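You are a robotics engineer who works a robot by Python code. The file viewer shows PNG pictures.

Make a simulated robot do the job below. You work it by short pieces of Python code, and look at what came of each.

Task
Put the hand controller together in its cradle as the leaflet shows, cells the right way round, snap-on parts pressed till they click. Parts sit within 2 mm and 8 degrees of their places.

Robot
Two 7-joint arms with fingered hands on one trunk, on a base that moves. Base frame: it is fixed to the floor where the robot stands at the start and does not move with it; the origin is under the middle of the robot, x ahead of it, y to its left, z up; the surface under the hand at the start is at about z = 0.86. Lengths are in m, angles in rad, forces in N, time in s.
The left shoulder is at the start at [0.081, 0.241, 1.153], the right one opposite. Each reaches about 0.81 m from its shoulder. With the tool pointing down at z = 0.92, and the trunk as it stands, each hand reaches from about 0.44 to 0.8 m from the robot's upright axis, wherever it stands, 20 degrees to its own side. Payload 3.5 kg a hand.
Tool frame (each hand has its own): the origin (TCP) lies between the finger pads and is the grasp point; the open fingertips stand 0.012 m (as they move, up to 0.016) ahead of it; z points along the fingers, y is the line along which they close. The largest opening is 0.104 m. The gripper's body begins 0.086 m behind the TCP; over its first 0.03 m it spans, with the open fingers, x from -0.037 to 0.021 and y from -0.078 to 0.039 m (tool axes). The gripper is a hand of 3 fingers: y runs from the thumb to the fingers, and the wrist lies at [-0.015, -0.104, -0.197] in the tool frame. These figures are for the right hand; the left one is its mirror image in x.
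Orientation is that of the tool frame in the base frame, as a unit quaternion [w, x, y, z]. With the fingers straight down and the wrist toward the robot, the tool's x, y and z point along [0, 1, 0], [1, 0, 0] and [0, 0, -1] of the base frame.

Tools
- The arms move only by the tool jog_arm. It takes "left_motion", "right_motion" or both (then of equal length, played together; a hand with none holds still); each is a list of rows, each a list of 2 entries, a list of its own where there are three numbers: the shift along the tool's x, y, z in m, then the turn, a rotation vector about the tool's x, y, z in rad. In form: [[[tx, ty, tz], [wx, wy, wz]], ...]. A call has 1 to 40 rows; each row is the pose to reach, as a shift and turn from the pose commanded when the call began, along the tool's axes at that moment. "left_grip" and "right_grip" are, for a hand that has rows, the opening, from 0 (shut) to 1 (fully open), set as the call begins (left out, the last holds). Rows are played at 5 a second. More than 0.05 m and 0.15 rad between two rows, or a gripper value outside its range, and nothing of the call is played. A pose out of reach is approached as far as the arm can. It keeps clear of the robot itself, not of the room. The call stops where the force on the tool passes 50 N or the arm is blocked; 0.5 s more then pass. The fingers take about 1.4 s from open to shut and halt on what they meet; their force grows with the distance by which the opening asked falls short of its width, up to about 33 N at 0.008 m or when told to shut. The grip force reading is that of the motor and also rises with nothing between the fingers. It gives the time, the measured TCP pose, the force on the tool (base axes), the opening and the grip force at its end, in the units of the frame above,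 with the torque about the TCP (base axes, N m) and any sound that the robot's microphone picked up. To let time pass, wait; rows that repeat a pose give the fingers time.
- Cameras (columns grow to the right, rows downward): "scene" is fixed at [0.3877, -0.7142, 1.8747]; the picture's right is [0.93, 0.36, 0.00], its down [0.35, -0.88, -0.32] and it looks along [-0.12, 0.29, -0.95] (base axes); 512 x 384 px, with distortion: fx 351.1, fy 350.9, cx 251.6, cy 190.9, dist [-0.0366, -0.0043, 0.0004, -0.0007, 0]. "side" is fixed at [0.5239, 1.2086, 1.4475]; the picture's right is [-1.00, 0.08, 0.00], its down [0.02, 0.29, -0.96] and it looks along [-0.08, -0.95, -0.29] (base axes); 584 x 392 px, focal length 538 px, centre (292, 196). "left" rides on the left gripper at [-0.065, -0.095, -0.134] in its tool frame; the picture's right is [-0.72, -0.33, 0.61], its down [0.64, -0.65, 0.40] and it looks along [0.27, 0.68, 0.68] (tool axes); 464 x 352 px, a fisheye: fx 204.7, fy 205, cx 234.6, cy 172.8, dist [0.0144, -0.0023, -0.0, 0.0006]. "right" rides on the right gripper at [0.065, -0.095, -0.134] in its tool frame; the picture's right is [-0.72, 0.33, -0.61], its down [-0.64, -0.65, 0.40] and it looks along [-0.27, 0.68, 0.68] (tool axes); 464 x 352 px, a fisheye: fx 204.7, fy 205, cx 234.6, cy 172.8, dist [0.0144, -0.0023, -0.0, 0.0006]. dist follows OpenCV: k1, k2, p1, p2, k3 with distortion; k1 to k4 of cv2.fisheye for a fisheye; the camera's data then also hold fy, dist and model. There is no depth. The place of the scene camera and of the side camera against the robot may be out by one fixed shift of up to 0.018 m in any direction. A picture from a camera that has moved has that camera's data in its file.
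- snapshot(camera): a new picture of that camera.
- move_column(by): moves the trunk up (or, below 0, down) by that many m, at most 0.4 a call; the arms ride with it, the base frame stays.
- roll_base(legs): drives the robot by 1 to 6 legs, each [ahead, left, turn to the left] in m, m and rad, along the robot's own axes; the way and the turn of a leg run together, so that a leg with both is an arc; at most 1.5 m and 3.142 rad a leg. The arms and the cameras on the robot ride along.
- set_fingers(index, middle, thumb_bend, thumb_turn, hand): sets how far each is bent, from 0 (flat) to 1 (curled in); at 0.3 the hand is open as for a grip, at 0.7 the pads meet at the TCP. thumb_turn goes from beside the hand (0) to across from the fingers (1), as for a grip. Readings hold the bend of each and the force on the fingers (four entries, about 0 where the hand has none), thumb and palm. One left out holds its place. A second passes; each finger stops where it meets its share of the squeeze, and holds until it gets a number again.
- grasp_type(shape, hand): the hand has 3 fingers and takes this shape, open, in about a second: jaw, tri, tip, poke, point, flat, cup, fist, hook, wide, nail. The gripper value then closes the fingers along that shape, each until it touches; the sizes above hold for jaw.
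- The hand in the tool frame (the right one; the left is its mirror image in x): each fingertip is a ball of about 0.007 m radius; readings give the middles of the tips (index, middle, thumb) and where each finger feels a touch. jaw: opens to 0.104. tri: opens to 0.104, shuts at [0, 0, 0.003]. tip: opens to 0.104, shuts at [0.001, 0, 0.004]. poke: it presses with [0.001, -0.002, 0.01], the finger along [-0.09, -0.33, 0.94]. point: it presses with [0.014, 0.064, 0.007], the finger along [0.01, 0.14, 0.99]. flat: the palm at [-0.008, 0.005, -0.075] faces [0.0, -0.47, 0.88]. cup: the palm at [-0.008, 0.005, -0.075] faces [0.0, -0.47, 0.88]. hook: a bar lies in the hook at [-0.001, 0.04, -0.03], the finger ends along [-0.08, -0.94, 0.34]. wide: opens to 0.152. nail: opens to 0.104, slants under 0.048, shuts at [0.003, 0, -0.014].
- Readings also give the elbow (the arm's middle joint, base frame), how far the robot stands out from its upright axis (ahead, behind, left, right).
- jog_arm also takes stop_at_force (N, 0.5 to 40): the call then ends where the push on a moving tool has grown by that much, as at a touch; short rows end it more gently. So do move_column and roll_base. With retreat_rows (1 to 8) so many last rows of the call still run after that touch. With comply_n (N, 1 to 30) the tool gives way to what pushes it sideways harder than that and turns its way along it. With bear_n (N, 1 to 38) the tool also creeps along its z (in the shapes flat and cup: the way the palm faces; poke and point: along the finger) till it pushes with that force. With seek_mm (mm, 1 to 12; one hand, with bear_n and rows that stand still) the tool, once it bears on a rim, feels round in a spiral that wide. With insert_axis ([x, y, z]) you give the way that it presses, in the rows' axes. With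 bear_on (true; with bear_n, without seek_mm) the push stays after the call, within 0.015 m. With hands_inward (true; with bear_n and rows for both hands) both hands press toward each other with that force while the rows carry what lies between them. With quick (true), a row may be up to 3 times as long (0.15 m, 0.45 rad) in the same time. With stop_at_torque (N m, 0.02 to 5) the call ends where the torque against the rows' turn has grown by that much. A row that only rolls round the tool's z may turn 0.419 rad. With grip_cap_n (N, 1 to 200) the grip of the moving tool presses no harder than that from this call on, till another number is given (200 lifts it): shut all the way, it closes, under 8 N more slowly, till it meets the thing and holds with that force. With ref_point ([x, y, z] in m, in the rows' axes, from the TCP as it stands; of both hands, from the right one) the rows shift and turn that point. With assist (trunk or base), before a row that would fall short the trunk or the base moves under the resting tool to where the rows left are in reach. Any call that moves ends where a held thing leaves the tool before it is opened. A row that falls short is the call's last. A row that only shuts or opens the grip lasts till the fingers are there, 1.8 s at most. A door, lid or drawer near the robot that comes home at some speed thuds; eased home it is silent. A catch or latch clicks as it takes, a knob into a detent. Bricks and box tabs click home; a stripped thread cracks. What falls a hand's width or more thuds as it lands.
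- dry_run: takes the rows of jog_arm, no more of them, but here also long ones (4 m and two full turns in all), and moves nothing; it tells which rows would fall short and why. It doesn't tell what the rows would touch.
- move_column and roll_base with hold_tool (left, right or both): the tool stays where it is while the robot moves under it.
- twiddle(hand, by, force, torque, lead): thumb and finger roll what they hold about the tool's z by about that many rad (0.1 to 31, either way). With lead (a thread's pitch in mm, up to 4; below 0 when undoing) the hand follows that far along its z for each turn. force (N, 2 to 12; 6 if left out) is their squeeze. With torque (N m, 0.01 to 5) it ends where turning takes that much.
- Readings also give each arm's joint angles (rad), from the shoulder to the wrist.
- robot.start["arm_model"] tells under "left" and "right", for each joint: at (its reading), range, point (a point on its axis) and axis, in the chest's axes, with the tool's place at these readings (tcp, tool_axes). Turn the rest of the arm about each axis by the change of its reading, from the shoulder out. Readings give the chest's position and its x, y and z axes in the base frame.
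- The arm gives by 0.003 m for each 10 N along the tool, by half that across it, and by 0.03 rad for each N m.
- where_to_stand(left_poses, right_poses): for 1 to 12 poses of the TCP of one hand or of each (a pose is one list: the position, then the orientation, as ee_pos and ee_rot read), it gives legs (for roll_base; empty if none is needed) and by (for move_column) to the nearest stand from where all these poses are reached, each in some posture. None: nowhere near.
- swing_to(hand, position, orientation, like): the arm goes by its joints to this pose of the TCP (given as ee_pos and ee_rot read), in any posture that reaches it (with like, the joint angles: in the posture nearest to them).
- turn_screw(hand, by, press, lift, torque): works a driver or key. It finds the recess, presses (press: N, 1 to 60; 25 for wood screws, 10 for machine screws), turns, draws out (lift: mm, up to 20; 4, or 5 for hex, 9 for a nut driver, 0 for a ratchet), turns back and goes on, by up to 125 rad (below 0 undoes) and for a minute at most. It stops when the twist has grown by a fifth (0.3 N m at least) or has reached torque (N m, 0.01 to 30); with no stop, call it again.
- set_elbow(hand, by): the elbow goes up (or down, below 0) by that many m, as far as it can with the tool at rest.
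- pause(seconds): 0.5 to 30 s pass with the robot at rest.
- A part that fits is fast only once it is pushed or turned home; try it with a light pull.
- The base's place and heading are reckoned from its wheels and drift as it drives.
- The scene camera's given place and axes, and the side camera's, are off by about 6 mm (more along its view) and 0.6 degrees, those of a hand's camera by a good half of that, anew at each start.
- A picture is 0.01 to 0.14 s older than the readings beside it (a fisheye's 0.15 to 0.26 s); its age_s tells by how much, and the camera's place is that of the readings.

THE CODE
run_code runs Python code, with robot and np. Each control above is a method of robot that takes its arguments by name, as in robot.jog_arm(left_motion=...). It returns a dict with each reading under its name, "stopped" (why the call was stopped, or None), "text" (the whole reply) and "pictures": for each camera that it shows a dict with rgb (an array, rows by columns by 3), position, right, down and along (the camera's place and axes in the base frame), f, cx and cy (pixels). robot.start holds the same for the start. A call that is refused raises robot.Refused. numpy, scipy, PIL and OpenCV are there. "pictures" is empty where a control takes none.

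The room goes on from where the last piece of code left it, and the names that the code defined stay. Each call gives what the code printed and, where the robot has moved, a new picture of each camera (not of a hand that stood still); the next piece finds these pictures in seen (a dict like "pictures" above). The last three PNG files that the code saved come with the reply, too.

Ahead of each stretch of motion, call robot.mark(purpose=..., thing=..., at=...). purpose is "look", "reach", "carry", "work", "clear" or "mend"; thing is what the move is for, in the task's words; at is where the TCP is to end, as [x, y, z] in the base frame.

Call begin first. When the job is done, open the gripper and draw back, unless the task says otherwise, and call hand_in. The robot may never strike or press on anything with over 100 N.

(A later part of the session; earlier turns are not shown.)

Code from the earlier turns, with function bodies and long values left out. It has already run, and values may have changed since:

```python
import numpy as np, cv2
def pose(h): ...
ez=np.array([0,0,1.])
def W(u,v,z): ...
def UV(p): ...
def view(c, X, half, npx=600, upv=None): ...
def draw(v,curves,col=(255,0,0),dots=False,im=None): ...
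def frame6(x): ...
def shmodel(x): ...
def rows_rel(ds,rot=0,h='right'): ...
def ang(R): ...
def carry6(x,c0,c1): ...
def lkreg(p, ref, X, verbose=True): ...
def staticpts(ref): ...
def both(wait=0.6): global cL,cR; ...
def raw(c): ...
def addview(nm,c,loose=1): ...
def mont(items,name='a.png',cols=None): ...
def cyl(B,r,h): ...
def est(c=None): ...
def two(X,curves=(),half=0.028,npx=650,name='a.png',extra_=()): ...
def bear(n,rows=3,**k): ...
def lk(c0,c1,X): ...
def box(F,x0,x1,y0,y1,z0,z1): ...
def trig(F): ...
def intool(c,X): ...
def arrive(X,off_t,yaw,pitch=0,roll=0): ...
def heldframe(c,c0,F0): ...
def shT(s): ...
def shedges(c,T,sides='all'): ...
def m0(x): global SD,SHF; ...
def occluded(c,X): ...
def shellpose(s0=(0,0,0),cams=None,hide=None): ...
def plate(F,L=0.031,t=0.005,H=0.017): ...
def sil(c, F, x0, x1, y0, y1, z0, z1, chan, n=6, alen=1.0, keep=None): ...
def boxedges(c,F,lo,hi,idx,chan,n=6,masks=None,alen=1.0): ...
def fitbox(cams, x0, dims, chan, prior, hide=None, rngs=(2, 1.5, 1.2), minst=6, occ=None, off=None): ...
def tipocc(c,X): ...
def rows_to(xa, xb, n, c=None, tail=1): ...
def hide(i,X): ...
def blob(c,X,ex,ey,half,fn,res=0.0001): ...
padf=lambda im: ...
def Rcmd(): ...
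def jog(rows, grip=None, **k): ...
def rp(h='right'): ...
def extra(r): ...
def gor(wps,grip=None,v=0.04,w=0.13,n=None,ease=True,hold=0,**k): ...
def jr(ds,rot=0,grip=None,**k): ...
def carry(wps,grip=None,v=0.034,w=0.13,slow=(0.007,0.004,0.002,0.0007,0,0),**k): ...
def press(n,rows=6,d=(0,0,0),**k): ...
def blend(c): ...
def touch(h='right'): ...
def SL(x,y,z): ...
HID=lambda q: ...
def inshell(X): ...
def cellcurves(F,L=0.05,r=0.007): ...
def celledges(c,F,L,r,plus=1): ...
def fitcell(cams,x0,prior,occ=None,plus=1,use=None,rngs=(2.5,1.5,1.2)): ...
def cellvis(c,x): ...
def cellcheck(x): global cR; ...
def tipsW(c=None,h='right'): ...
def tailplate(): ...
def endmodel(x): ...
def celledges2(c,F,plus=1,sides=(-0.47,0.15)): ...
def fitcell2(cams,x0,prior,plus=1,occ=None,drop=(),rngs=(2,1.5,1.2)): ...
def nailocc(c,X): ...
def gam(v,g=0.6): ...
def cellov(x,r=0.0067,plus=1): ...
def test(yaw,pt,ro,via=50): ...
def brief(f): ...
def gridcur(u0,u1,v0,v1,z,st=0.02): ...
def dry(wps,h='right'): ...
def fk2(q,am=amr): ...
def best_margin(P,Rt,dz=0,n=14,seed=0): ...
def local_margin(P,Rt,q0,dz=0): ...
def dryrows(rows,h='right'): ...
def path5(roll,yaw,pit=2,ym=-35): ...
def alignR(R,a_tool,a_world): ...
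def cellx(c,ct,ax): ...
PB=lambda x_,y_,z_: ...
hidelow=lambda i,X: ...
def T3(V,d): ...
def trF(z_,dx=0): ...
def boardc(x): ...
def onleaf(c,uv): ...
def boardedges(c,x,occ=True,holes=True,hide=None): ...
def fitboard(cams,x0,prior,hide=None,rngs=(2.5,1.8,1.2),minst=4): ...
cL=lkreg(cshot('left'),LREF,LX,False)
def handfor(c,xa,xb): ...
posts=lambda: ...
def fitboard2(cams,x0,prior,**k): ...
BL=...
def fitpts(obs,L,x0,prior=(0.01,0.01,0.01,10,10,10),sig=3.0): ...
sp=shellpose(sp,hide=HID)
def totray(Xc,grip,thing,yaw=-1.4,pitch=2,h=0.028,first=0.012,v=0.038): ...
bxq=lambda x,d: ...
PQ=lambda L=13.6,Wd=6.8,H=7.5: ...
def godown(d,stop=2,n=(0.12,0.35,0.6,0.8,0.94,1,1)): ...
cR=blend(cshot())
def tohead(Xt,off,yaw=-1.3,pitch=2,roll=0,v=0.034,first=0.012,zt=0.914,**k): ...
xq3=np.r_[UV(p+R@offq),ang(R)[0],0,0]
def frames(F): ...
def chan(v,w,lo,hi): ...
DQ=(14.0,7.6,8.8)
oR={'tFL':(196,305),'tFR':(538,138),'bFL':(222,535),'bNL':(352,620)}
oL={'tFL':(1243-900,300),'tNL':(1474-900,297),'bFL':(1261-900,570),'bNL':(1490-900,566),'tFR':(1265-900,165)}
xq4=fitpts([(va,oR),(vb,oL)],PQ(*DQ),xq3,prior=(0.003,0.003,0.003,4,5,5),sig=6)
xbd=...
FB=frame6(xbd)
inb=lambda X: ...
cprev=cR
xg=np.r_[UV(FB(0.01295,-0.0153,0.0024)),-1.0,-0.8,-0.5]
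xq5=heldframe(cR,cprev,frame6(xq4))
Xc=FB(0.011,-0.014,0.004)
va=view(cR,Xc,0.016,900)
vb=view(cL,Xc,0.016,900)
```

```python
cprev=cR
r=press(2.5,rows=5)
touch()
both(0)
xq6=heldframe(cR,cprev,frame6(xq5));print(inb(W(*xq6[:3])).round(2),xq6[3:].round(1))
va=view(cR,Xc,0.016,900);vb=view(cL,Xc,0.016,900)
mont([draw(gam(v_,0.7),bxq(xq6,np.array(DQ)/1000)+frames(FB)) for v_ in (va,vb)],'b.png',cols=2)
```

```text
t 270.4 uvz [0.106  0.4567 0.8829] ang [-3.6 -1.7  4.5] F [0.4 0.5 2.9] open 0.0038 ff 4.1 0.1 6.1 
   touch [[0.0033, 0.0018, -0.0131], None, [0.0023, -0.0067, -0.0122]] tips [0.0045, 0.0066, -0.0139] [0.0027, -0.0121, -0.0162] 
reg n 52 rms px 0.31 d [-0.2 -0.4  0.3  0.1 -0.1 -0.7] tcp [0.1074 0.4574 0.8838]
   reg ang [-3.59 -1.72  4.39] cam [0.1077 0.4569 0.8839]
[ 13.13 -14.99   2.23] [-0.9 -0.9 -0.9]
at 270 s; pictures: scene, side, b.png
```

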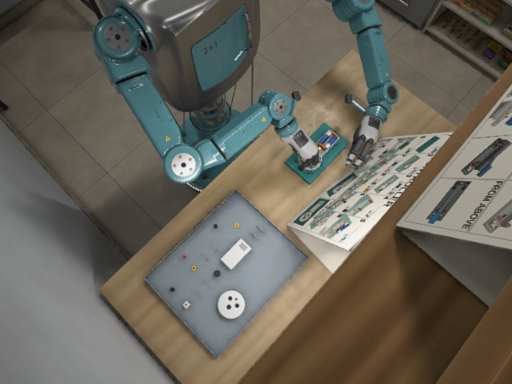

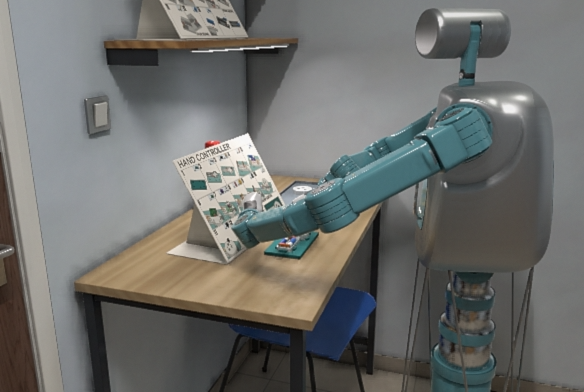

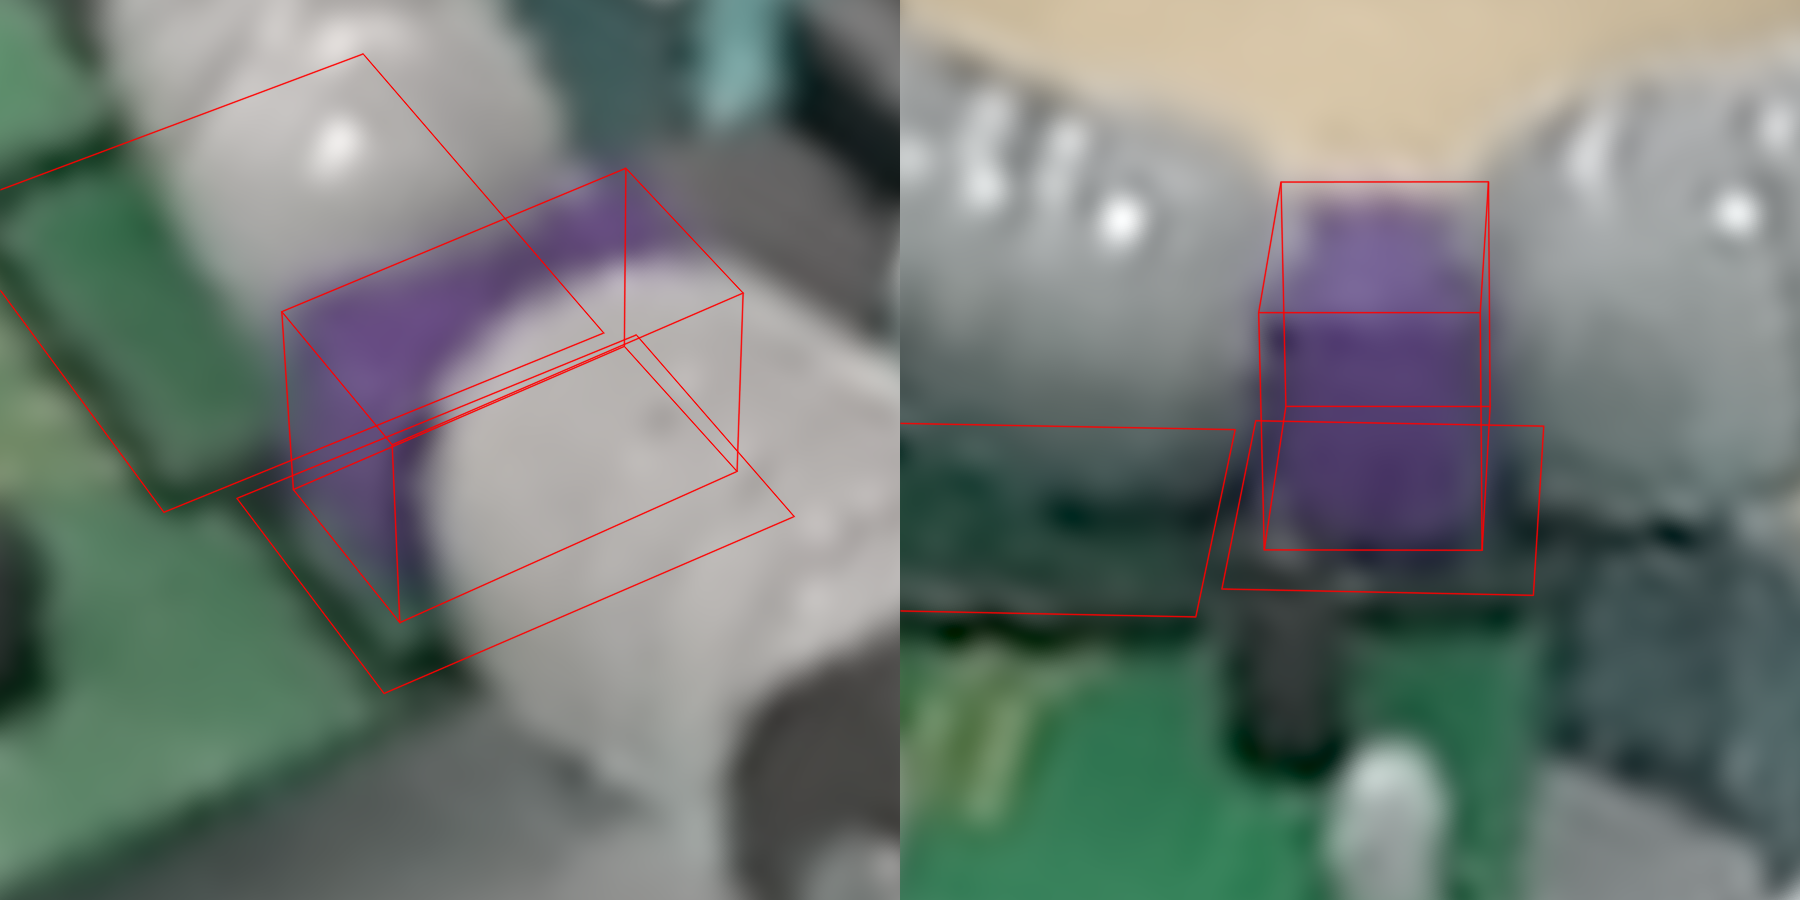

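```python
robot.mark(purpose='clear',thing='purple block',at=[float(a) for a in pose('right')[0]+ez*0.012])
r=jr([(0,0,0.0011)])
r=jr([(0,0,0),(0,0,0.0005),(0,0,0.003),(0,0,0.008),(0,0,0.0125),(0,0,0.0125)],grip=0.125)
both(0)
xs=np.r_[UV(FB(0.01295,-0.0153,0)),-1.5,0,0]
va=view(cR,Xc,0.02,900);vb=view(cL,Xc,0.02,900)
mont([gam(va,0.6),gam(vb,0.6)]+[draw(gam(v_,0.7),bxq(xs,np.array(DQ)/1000)+frames(FB)) for v_ in (va,vb)],'b.png',cols=2)
print([inb(t).round(1) for t in tipsW(cR)[[0,2]]])
```

```text
t 270.7 uvz [0.106  0.4567 0.8829] ang [-3.6 -1.7  4.5] F [-0.3 -0.   2.8] open 0.0038 ff 4.1 0.0 6.1 
t 272.8 uvz [0.1071 0.4559 0.8966] ang [-3.6 -1.7  4.5] F [-0.  -0.2  0.3] open 0.0134 ff 0.0 0.0 0.0 
reg n 55 rms px 0.31 d [ 0.8 -1.1  1.7 -0.6  0.4  0.1] tcp [0.1072 0.4563 0.8959]
   reg ang [-3.54 -1.75  4.39] cam [0.1066 0.4543 0.896 ]
[array([13.1,  0.2, 22.7]), array([ 13. , -29.8,  20.7])]
at 273 s; pictures: scene, right, side, b.png
```

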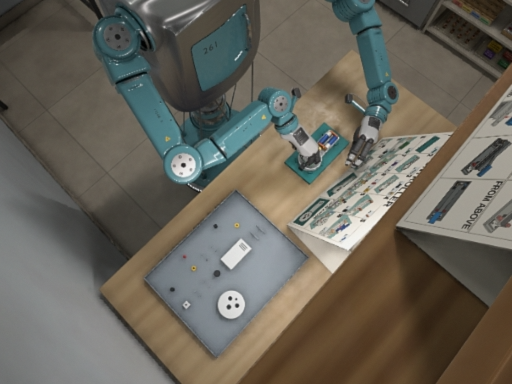

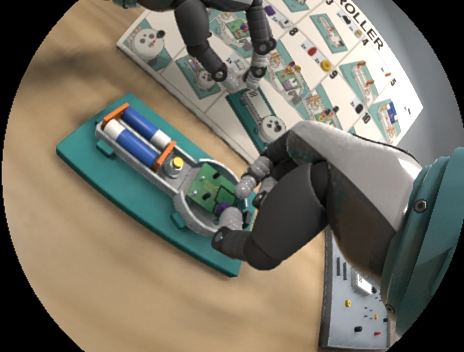

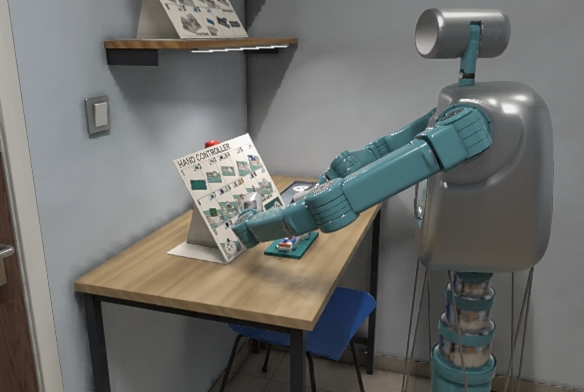

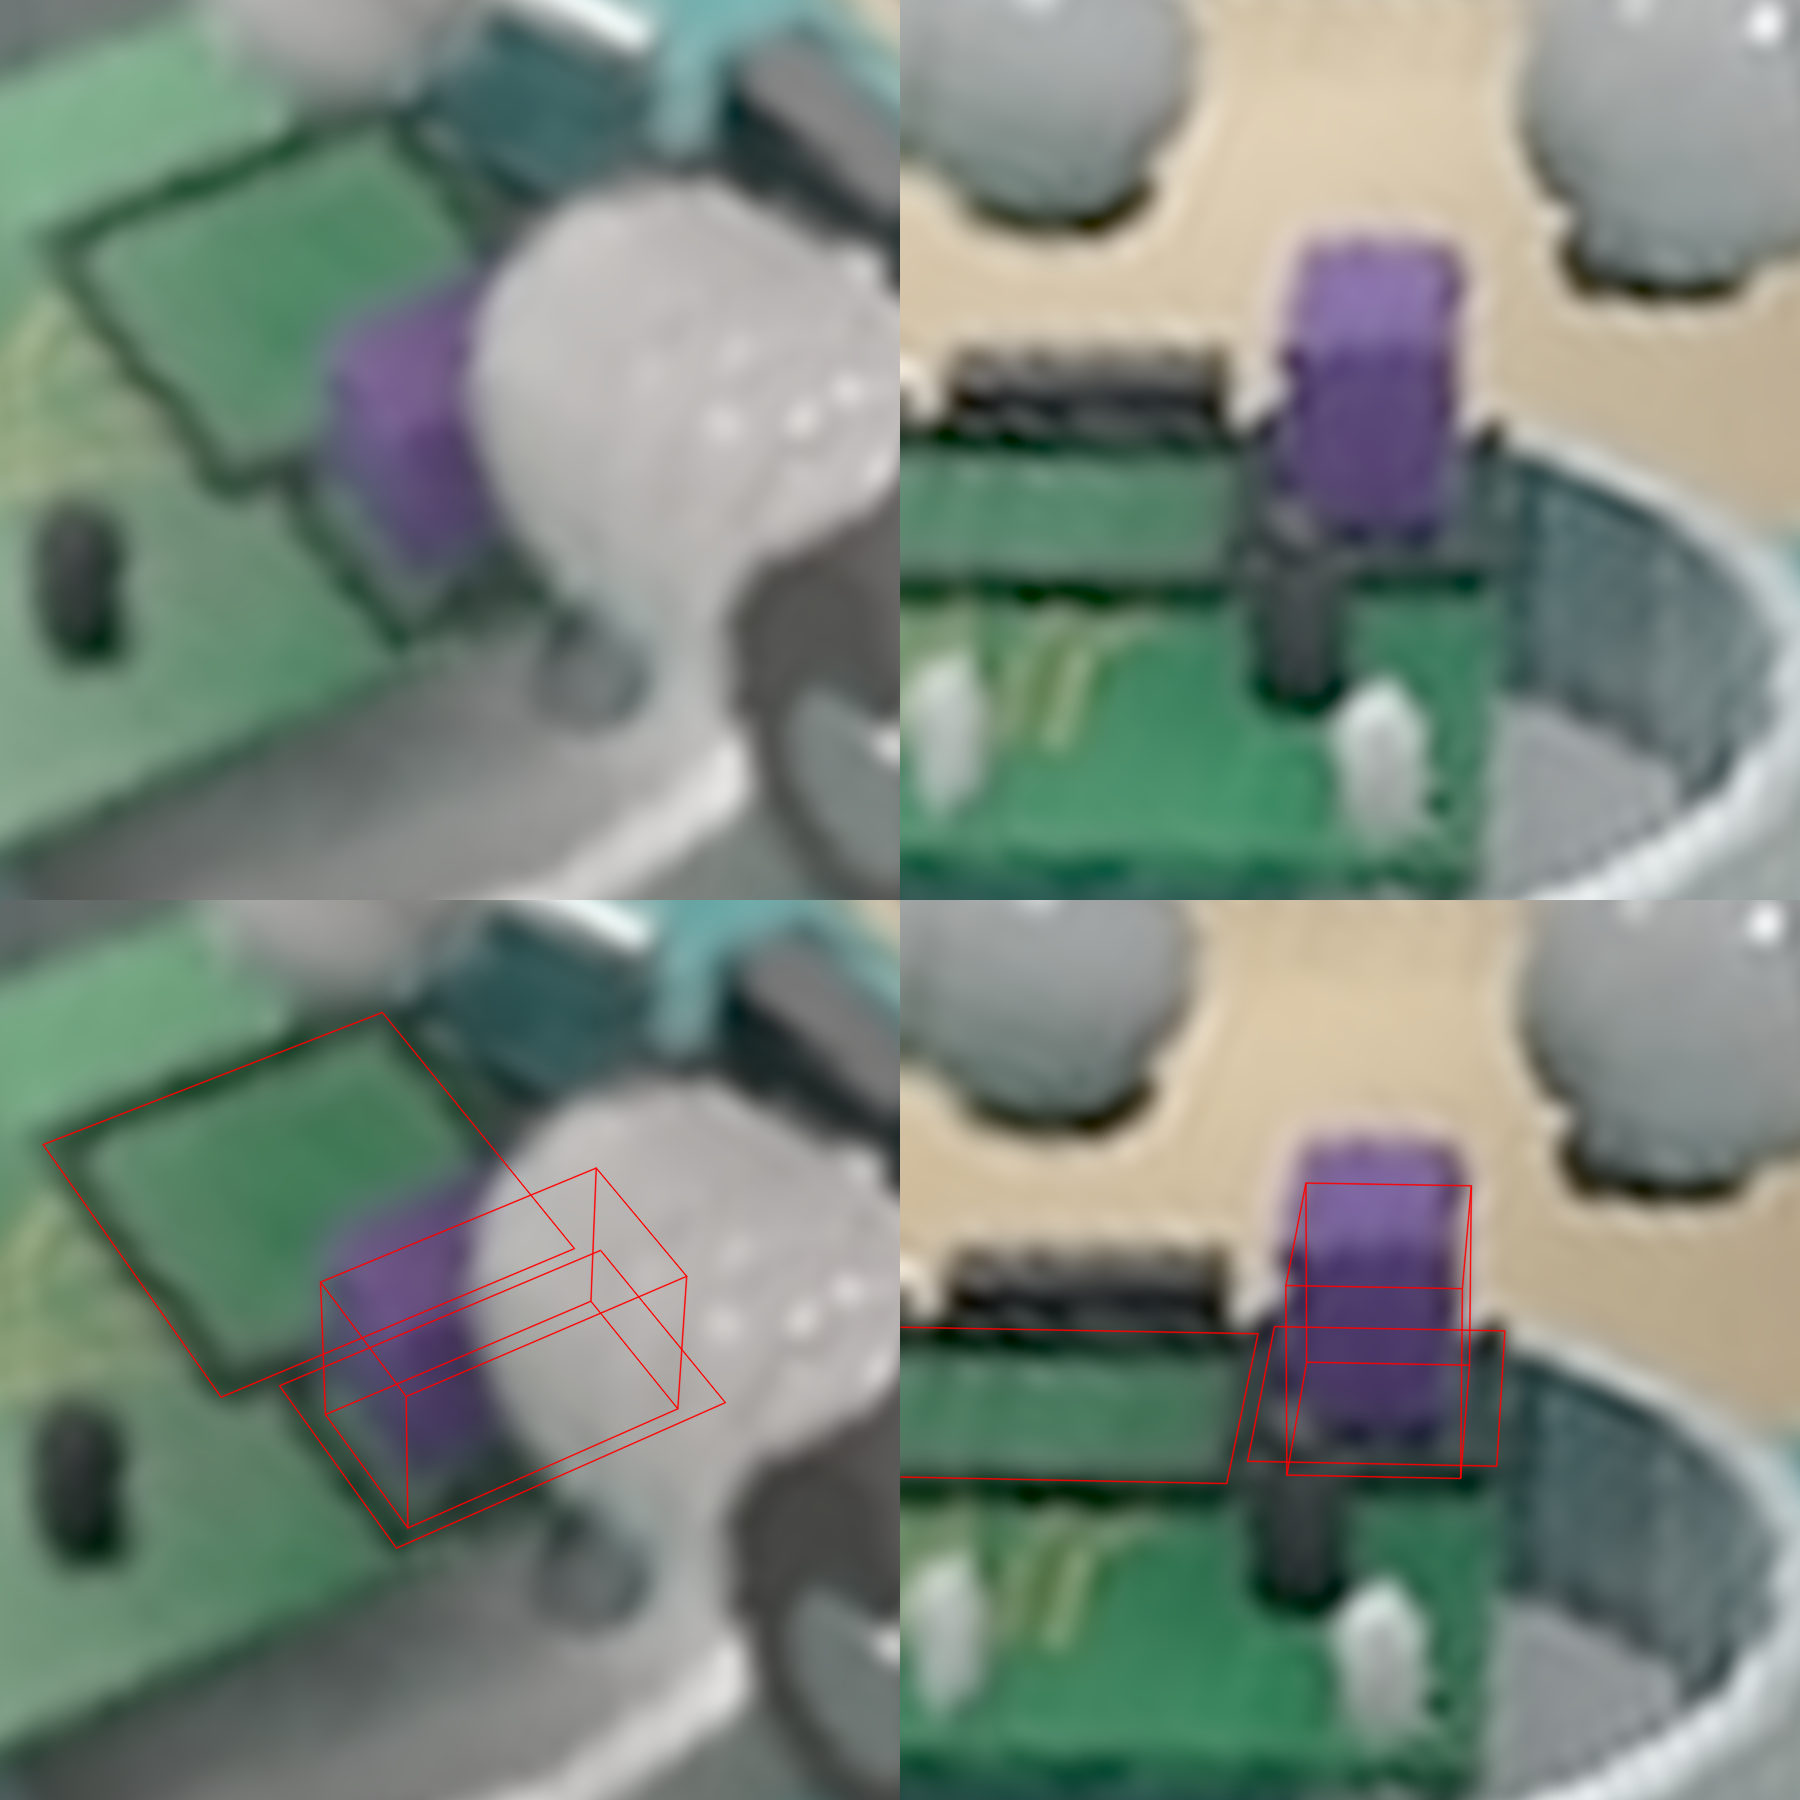

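```python
est()
robot.mark(purpose='work',thing='purple block',at=[float(a) for a in pose('right')[0]+W(0,0.0145,-0.004)])
r=jr([(0.0002,0.004,0.0003),(0.0005,0.010,0.0003),(0.0007,0.0138,-0.0005),(0.0007,0.0143,-0.0012)])
r=press(7,rows=8)
touch()
both(0)
va=view(cR,Xc,0.02,900);vb=view(cL,Xc,0.02,900)
mont([draw(gam(v_,0.7),bxq(xs,np.array(DQ)/1000)+frames(FB)) for v_ in (va,vb)],'b.png',cols=2)
print([inb(t).round(1) for t in tipsW(cR)[[0,2]]])
```

```text
t 274.1 uvz [0.1089 0.4705 0.8957] ang [-3.6 -1.7  4.5] F [-0.1  0.2 -0.2] open 0.0134 ff 0.1 0.1 0.1 
t 276.3 uvz [0.1075 0.471  0.8932] ang [-3.5 -1.8  4.4] F [ 0.1 -2.   5.5] open 0.0137 ff 0.0 0.0 7.0 
   | heard: snap
   touch [None, None, [-0.0009, -0.0153, -0.0073]] tips [0.0034, 0.0145, -0.0141] [0.0022, -0.0142, -0.0168] 
reg n 51 rms px 0.11 d [-0.1  0.3  0.2  0.   0.3 -0.4] tcp [0.1073 0.472  0.8926]
   reg ang [-3.62 -1.86  4.46] cam [0.1071 0.472  0.8929]
[array([12.8, 15.9, 19.5]), array([ 13.1, -12.9,  19.9])]
at 280 s; pictures: scene, right, side, b.png
```

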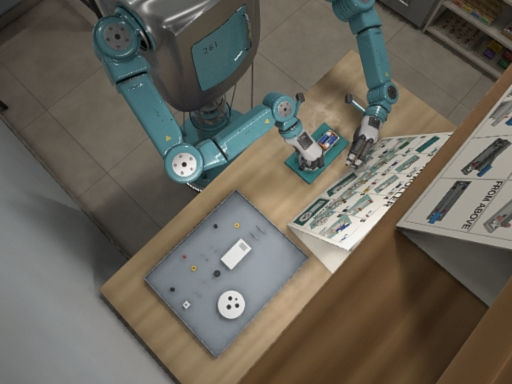

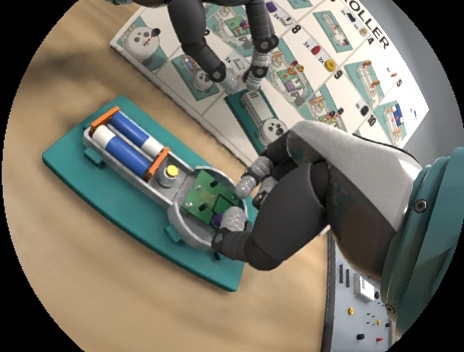

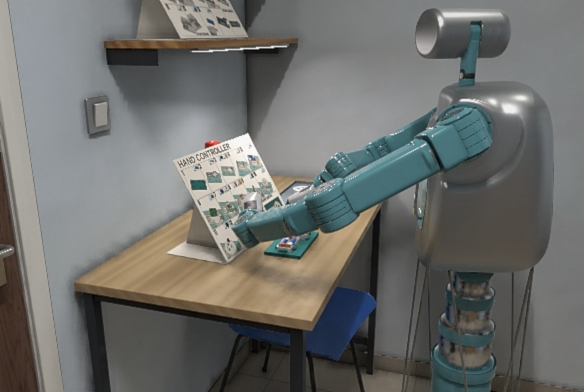

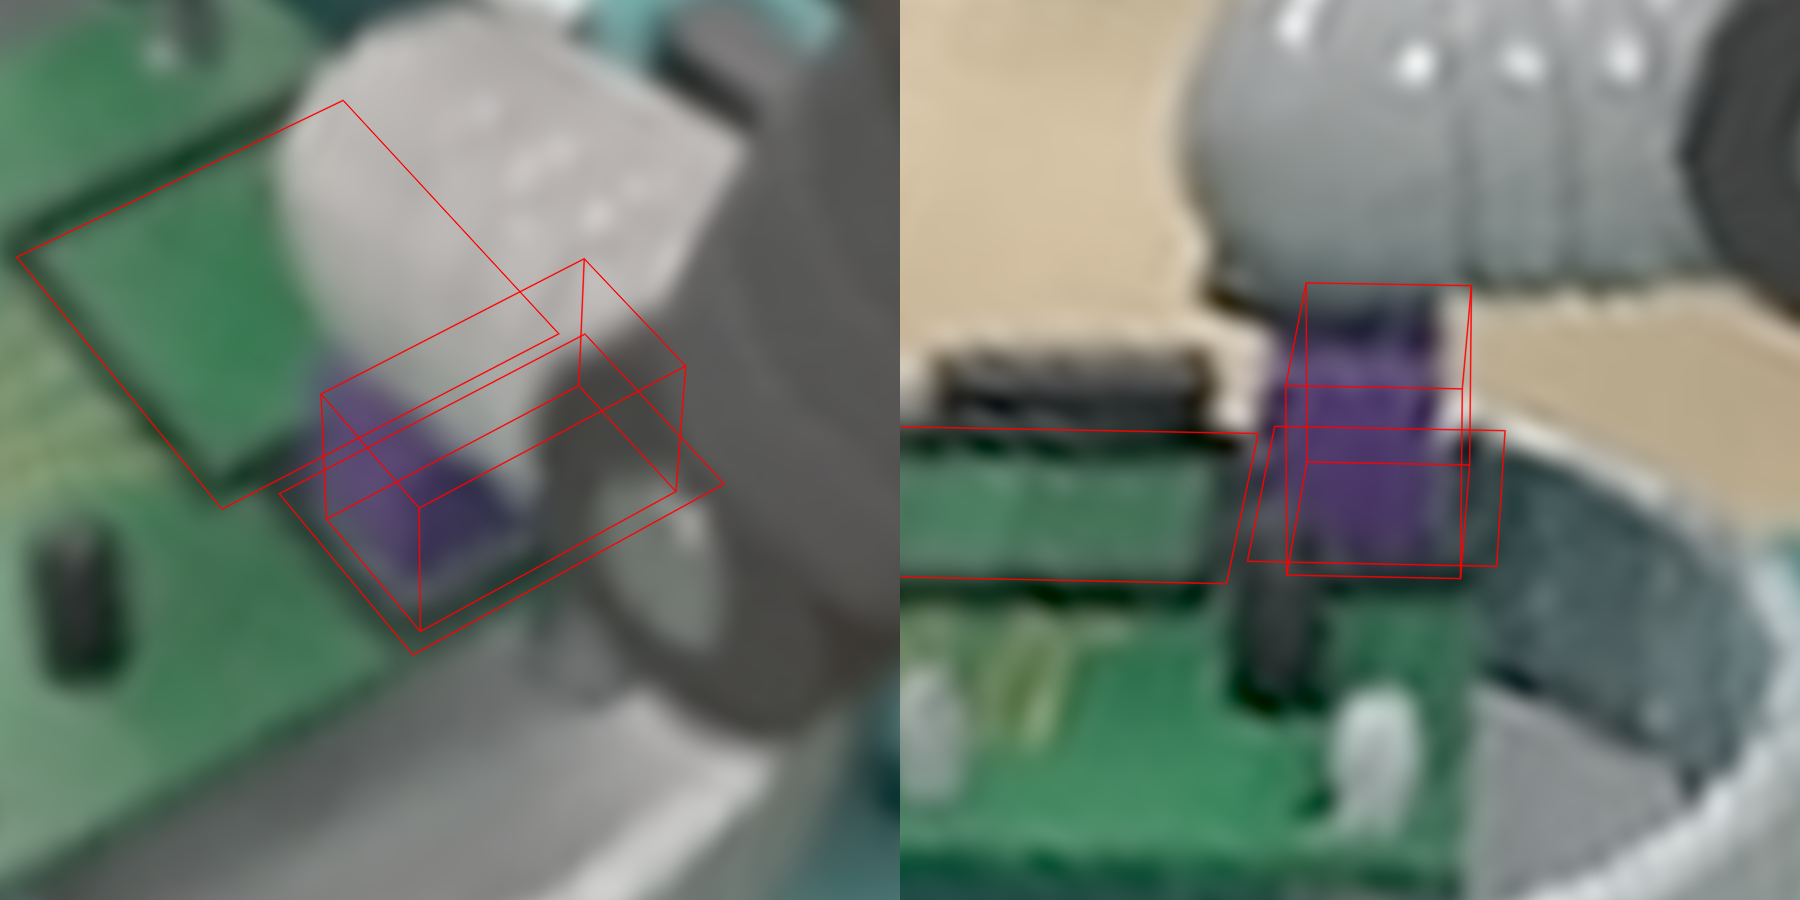

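```python
import inspect
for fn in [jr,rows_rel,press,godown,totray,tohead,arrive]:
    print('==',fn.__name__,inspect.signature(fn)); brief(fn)
```

```text
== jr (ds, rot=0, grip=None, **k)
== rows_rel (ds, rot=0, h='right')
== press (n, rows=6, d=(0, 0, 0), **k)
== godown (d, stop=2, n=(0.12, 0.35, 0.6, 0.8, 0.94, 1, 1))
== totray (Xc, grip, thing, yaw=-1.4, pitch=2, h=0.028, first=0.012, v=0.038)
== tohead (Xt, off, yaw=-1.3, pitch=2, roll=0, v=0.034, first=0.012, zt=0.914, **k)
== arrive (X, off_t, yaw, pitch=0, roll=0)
at 280 s; pictures: none, as the robot has not moved
```

```python
for fn in [jr,rows_rel,press,godown,totray,tohead,arrive]:
    print('==',fn.__name__); print(brief(fn))
```

```text
== jr
jog + NULL rows_rel + NULL ds, rot (2) grip <TUP2> <MAP0> k dict_merge (1) RET;
== rows_rel
pose + NULL h (1) unpack_sequence =p, R; <LIS0> =out; ds get_iter for_iter:to L4 =d; len + NULL d (1) 3 compare_op:bool(>) pop_jump_if_false:to L2 d 3 [] jump_forward:to L3 rot =a; out append + NULL|self torow + NULL p, R p W + NULL d None 3 binary_slice (0) + Rot from_rotvec + NULL|self ez np radians + NULL|self a (1) * (1) as_matrix + NULL|self (0) R @ (4) (1) ; jump_backward:to L1 end_for ; out RET;
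== press
jr + NULL d <LIS1> rows * <TUP1> n pose + NULL 'right' (1) 1 [] T ez unary_negative @ tolist + NULL|self (0) ('bear_n', 'insert_axis') <CON2> k dict_merge (1) RET;
== godown
jr + NULL n get_iter a swap <LIS0> swap get_iter for_iter:to L2 =a, d; 0 [] min + NULL 1 a 1.6 * (2) * d 1 [] min + NULL 1 a 1.6 * (2) * d 2 [] a * <TUP3> list_append jump_backward:to L1 end_for ; swap =a; stop ('stop_at_force',) (2) RET; swap ; swap =a; reraise
== totray
pose + NULL 'right' (1) unpack_sequence =p0, R0; arrive + NULL Xc ez h * + TM yaw, pitch 0 (5) unpack_sequence =pa, Ra; UV + NULL p0 (1) =u0; UV + NULL pa (1) =ua; max + NULL 0.912 ua 2 [] 0.014 + (2) =zt; W + NULL u0 0 [] 0.012 + u0 1 [] max + NULL u0 2 [] first + 0.905 (2) (3) R0 <TUP2> W + NULL 0.28 min + NULL 0.478 u0 1 [] ua 1 [] + 2 / (2) zt (3) down + NULL YAW ang + NULL R0 (1) 0 [] yaw + 2 / + pitch 0 (3) <TUP2> W + NULL ua 0 [] 0.03 - ua 1 [] zt (3) Ra <TUP2> pa, Ra <TUP2> <LIS4> =wps; robot mark + NULL|self 'reach' thing, pa ez h * - get_iter a swap <LIS0> swap get_iter for_iter:to L2 =a; float + NULL a (1) list_append jump_backward:to L1 end_for ; swap =a; ('purpose', 'thing', 'at') (3) ; carry + NULL wps, grip v ('v',) (3) RET; swap ; swap =a; reraise
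== tohead
pose + NULL 'right' (1) unpack_sequence =p0, R0; arrive + NULL Xt, off yaw, pitch roll (5) unpack_sequence =pa, Ra; UV + NULL p0 (1) =u0; UV + NULL pa (1) =ua; max + NULL zt, ua 2 [] 0.016 + (2) =zt; W + NULL u0 0 [] 0.012 - u0 1 [] max + NULL u0 2 [] first + zt 0.012 - (2) (3) R0 <TUP2> W + NULL 0.28 min + NULL 0.478 u0 1 [] ua 1 [] + 2 / (2) zt (3) down + NULL YAW ang + NULL R0 (1) 0 [] yaw + 2 / + pitch 0 (3) <TUP2> W + NULL ua 0 [] 0.03 + ua 1 [] zt (3) Ra <TUP2> pa, Ra <TUP2> <LIS4> =wps; carry + NULL wps <TUP1> 'v' v <MAP1> k dict_merge (1) RET;
== arrive
down + NULL YAW yaw + pitch, roll (3) =R, X; R, off_t @ - R <TUP2> RET;
at 280 s; pictures: none, as the robot has not moved
```

```python
robot.mark(purpose='clear',thing='purple block',at=[float(a) for a in pose('right')[0]+ez*0.007])
r=jr([(0,0,0.0015),(0,0,0.0035),(0,0,0.0055),(0,0,0.007),(0,0,0.007),(0,0,0.007)])
both(0)
sp=shellpose(sp,hide=HID); print(sp)
print(inb(tipsW(cR)[0]),inb(tipsW(cR)[2]))
two(FB(0.006,-0.008,0.004),curves=boardc(xbd)+frames(FB),half=0.03)
```

```text
t 281.7 uvz [0.1068 0.4717 0.8963] ang [-3.7 -1.8  4.5] F [-1.4 -0.7  0.1] open 0.0139 ff 0.1 0.0 0.0 
reg n 51 rms px 0.09 d [-0.9 -0.2  0.7 -1.   0.1 -0.4] tcp [0.1081 0.4719 0.8959]
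   reg ang [-3.58 -1.76  4.43] cam [0.1086 0.4717 0.8969]
fit [-0.001   0.0007  0.0485] n 52 rms px 0.32
[-0.001   0.0007  0.0485]
[13.5714 15.8664 22.7792] [ 14.0369 -14.2702  21.6536]
at 282 s; pictures: scene, right, side, a.png
```

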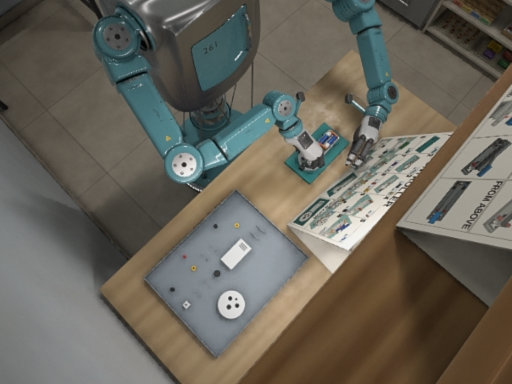

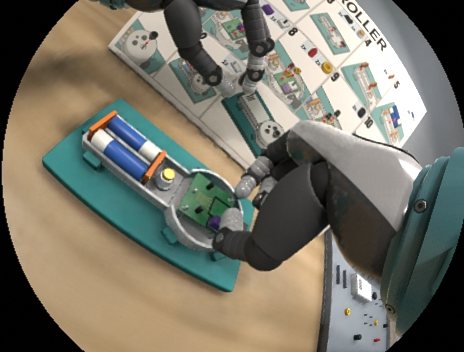

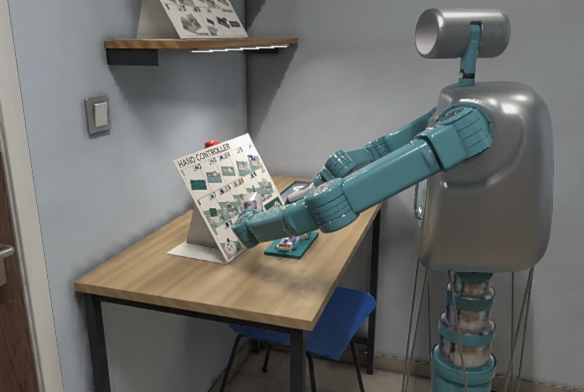

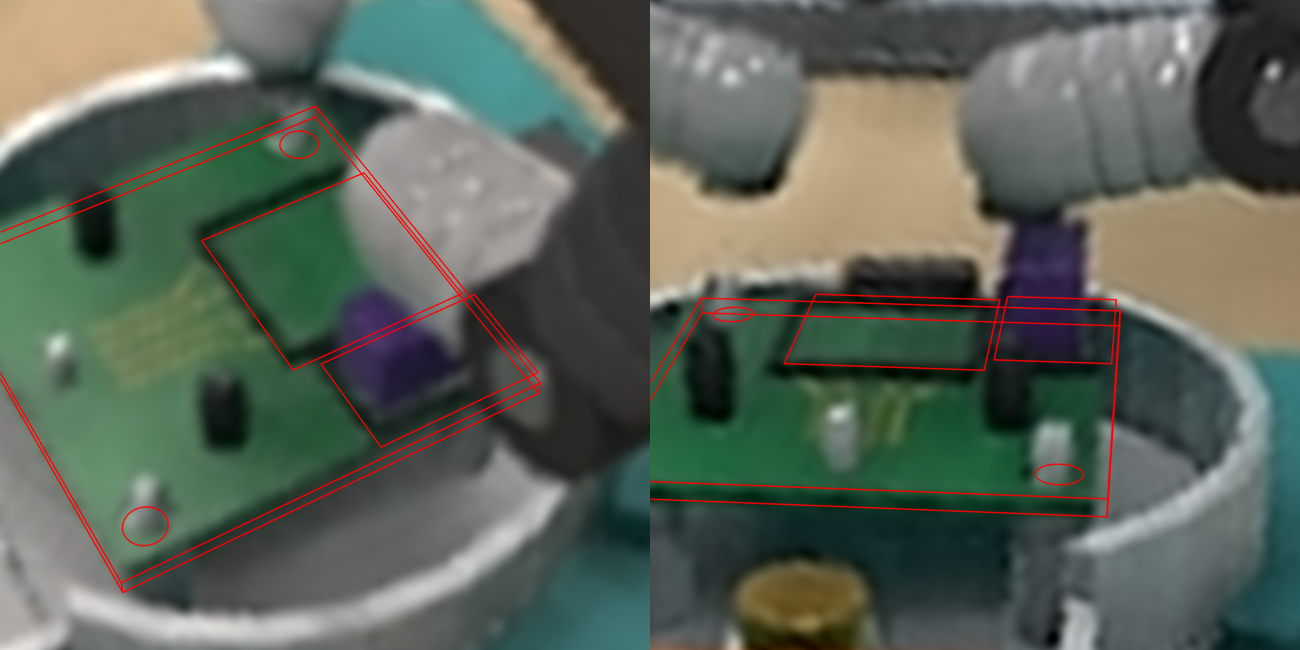

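```python
print(brief(boardc)); print(brief(bxq)); print(brief(frames)); print(brief(FB)); print(brief(two)); print(BL, xbd, DQ)
print(brief(PQ))
```

```text
frame6 + NULL x (1) =F; box + NULL F -0.0215 0.0215 -0.0211 0.0211 -0.0016 0 (7) circ + NULL F -0.0172 -0.017 0 (3) 0.002 F R None None <SLI2> 0 <TUP2> [] F R None None <SLI2> 1 <TUP2> [] ('ex', 'ey') (4) circ + NULL F 0.0172 0.017 0 (3) 0.002 F R None None <SLI2> 0 <TUP2> [] F R None None <SLI2> 1 <TUP2> [] ('ex', 'ey') (4) <LIS2> + RET;
box + NULL frame6 + NULL x (1) d 0 [] unary_negative 2 / d 0 [] 2 / d 1 [] unary_negative 2 / d 1 [] 2 / 0 d 2 [] (7) RET;
box + NULL F 0.0045 0.0214 -0.0207 -0.0099 0 0.0012 (7) 0 [] box + NULL F 0.0019 0.0204 -0.0092 0.0092 0 0.0012 (7) 0 [] <LIS2> RET;
O Rm np array + NULL|self a, b c <LIS3> (1) @ + RET;
cR cL <TUP2> get_iter c swap <LIS0> swap get_iter for_iter:to L2 =c; view + NULL c, X half, npx (4) list_append jump_backward:to L1 end_for ; =vs; =c; mont + NULL vs get_iter v swap <LIS0> swap get_iter for_iter:to L4 =v; draw + NULL v, curves (2) list_append jump_backward:to L3 end_for ; swap =v; list + NULL extra_ (1) + name 2 ('cols',) (3) ; vs RET; swap ; swap =c; reraise swap ; swap =v; reraise
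{'FL': (-21.5, 21.3, 0), 'NL': (-21.5, -21.3, 0), 'hNL': (-17, -17.1, 0), 'hFR': (17, 17.1, 0), 'pFb': (-6.9, 13.1, 0), 'pNb': (-6.9, -13.1, 0), 'pFt': (-6.9, 13.1, 8.5), 'pNt': (-6.9, -13.1, 8.5), 'ledt': (-17, 0.1, 5.8), 'ledb': (-17, 0.1, 0), 'bFL': (1.9, 9.2, 1.1), 'bNL': (1.9, -9.2, 1.1), 'bFR': (20.4, 9.2, 1.1), 'bNR': (20.4, -9.2, 1.1), 'sNL': (4.9, -20.3, 0.8), 'sFL': (4.9, -10.4, 0.8), 'sNR': (21.0, -20.3, 0.8), 'bNLc': (2.3, -8.8, 0.8)} [ 0.0921  0.4698  0.8904 -1.5301 -0.0049 -0.0029] (14.0, 7.6, 8.8)
L unary_negative 2 / Wd 2 / H <TUP3> L unary_negative 2 / Wd unary_negative 2 / H <TUP3> L 2 / Wd 2 / H <TUP3> L 2 / Wd unary_negative 2 / H <TUP3> L unary_negative 2 / Wd unary_negative 2 / 0 <TUP3> L unary_negative 2 / Wd 2 / 0 <TUP3> L 2 / Wd unary_negative 2 / 0 <TUP3> L 2 / Wd 2 / 0 <TUP3> ('tFL', 'tNL', 'tFR', 'tNR', ' <CON8> RET;
at 282 s; pictures: none, as the robot has not moved
```

```python
vR=view(cR,FB(0.0,-0.002,0.003),0.03,900); vL=view(cL,FB(0.0,0.0,0.003),0.028,900)
mont([gam(vR,0.7),gam(vL,0.7)],'a.png',cols=2)
print(brief(fitpts)); print(brief(gam)); print(brief(mont))
```

```text
np array + NULL|self x0 None 6 binary_slice float (2) =x0; np array + NULL|self prior float (2) =pr; L obs pr sig x0 <TUP5> <code object f at 0x55fe044d39 make_function set_function_attribute:closure =f; least_squares + NULL f np zeros + NULL|self 6 (1) 'soft_l1' ('loss',) (3) =s; x0 s x pr * + =x; print + NULL 'pts fit' x round + NULL|self 4 (1) 'res' s fun None -6 binary_slice sig * round + NULL|self 0 (1) astype + NULL|self int (1) tolist + NULL|self (0) (4) ; x RET;
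dict + NULL v (1) =v; 255 np clip + NULL|self v 'rgb' [] 0 255 (3) 255 / g ** * v 'rgb' =; v RET;
items get_iter i swap <LIS0> swap get_iter for_iter:to L4 =i; np clip + NULL|self isinstance + NULL i dict (2) to_bool pop_jump_if_false:to L2 i 'rgb' [] jump_forward:to L3 i 0 255 (3) astype + NULL|self np uint8 (1) list_append jump_backward:to L1 end_for ; =ims; =i; cols copy to_bool pop_jump_if_true:to L5 ; len + NULL ims (1) =cols; max + NULL <code object <genexpr> at 0x7f make_function ims get_iter (0) (1) =H; max + NULL <code object <genexpr> at 0x7f make_function ims get_iter (0) (1) =Wd; len + NULL ims (1) unary_negative cols // unary_negative =rows; np zeros + NULL|self rows, H * cols, Wd * 3 <TUP3> np uint8 (2) =out; enumerate + NULL ims (1) get_iter for_iter:to L7 unpack_sequence =k, i; i, out k, cols // H * k, cols // H * i shape 0 [] + <SLI2> k, cols % Wd * k, cols % Wd * i shape 1 [] + <SLI2> <TUP2> =; jump_backward:to L6 end_for ; save + NULL out, name (2) ; return_const:None swap ; swap =i; reraise
at 282 s; pictures: a.png
```

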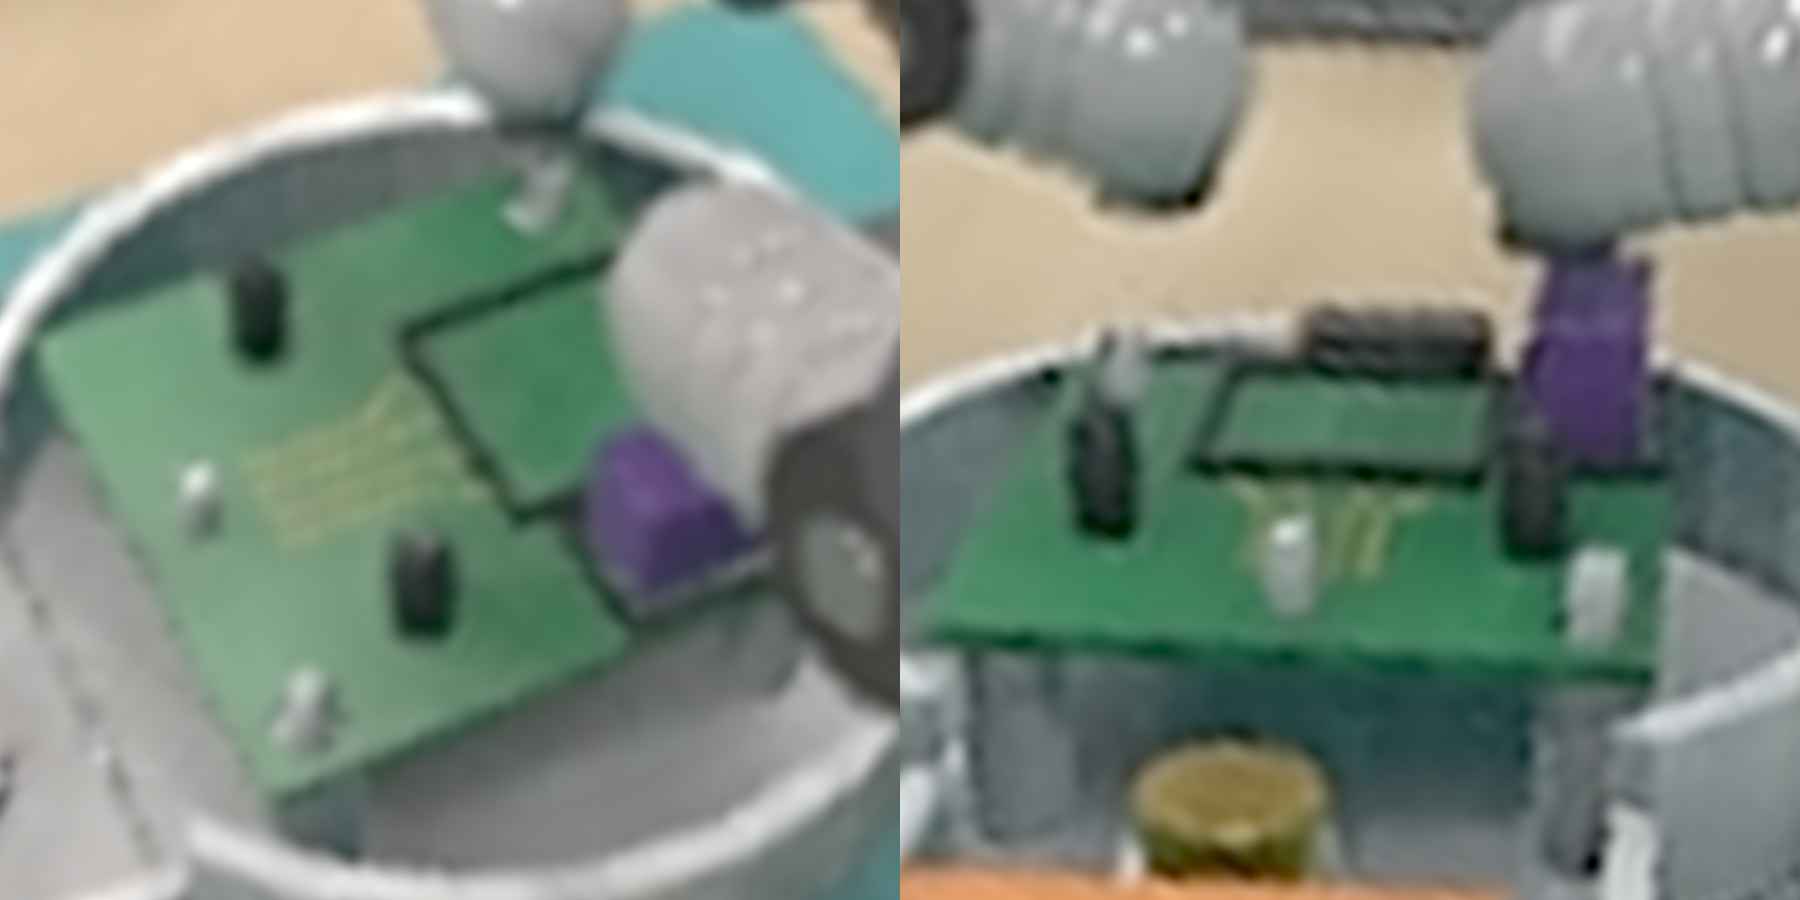

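```python
xbd=fitpts([(vR,dict(FL=(38,345),NL=(268,795),hNL=(305,733),pFb=(262,345),pNb=(425,618),pFt=(255,272),pNt=(420,545),ledt=(200,475),ledb=(200,520),bFL=(405,335),bNL=(520,520))),
 (vL,dict(FL=(20,630),NL=(760,665),pFb=(207,525),pNb=(635,545),pFt=(200,410),pNt=(632,430),ledt=(392,522),ledb=(390,603),bFL=(290,462),bNL=(590,475)))],BL,xbd,prior=(0.003,0.003,0.001,3,0.5,0.5),sig=6)
FB=frame6(xbd)
u_=UV(FB(0.01295,-0.0153,0)); xq=[u_[0],u_[1],u_[2],xbd[3],0,0]
cur=boardc(xbd)+frames(FB)+bxq(xq,np.array(DQ)/1000)
mont([draw(gam(vR,0.7),cur),draw(gam(vL,0.7),cur)],'a.png',cols=2)
```

```text
pts fit [ 0.0925  0.471   0.8901 -1.1513 -0.3142 -0.2915] res [-6, -4, -1, 11, 2, -6, 5, 6, 0, 5, 4, -4, 3, -2, -4, 2, 3, 12, -3, 2, 0, 3, -8, -5, 1, -1, -2, 5, -3, 5, 0, -9, 3, -11, -2, -4, 1, 7, 3, 0, -9, 0]
at 282 s; pictures: a.png
```

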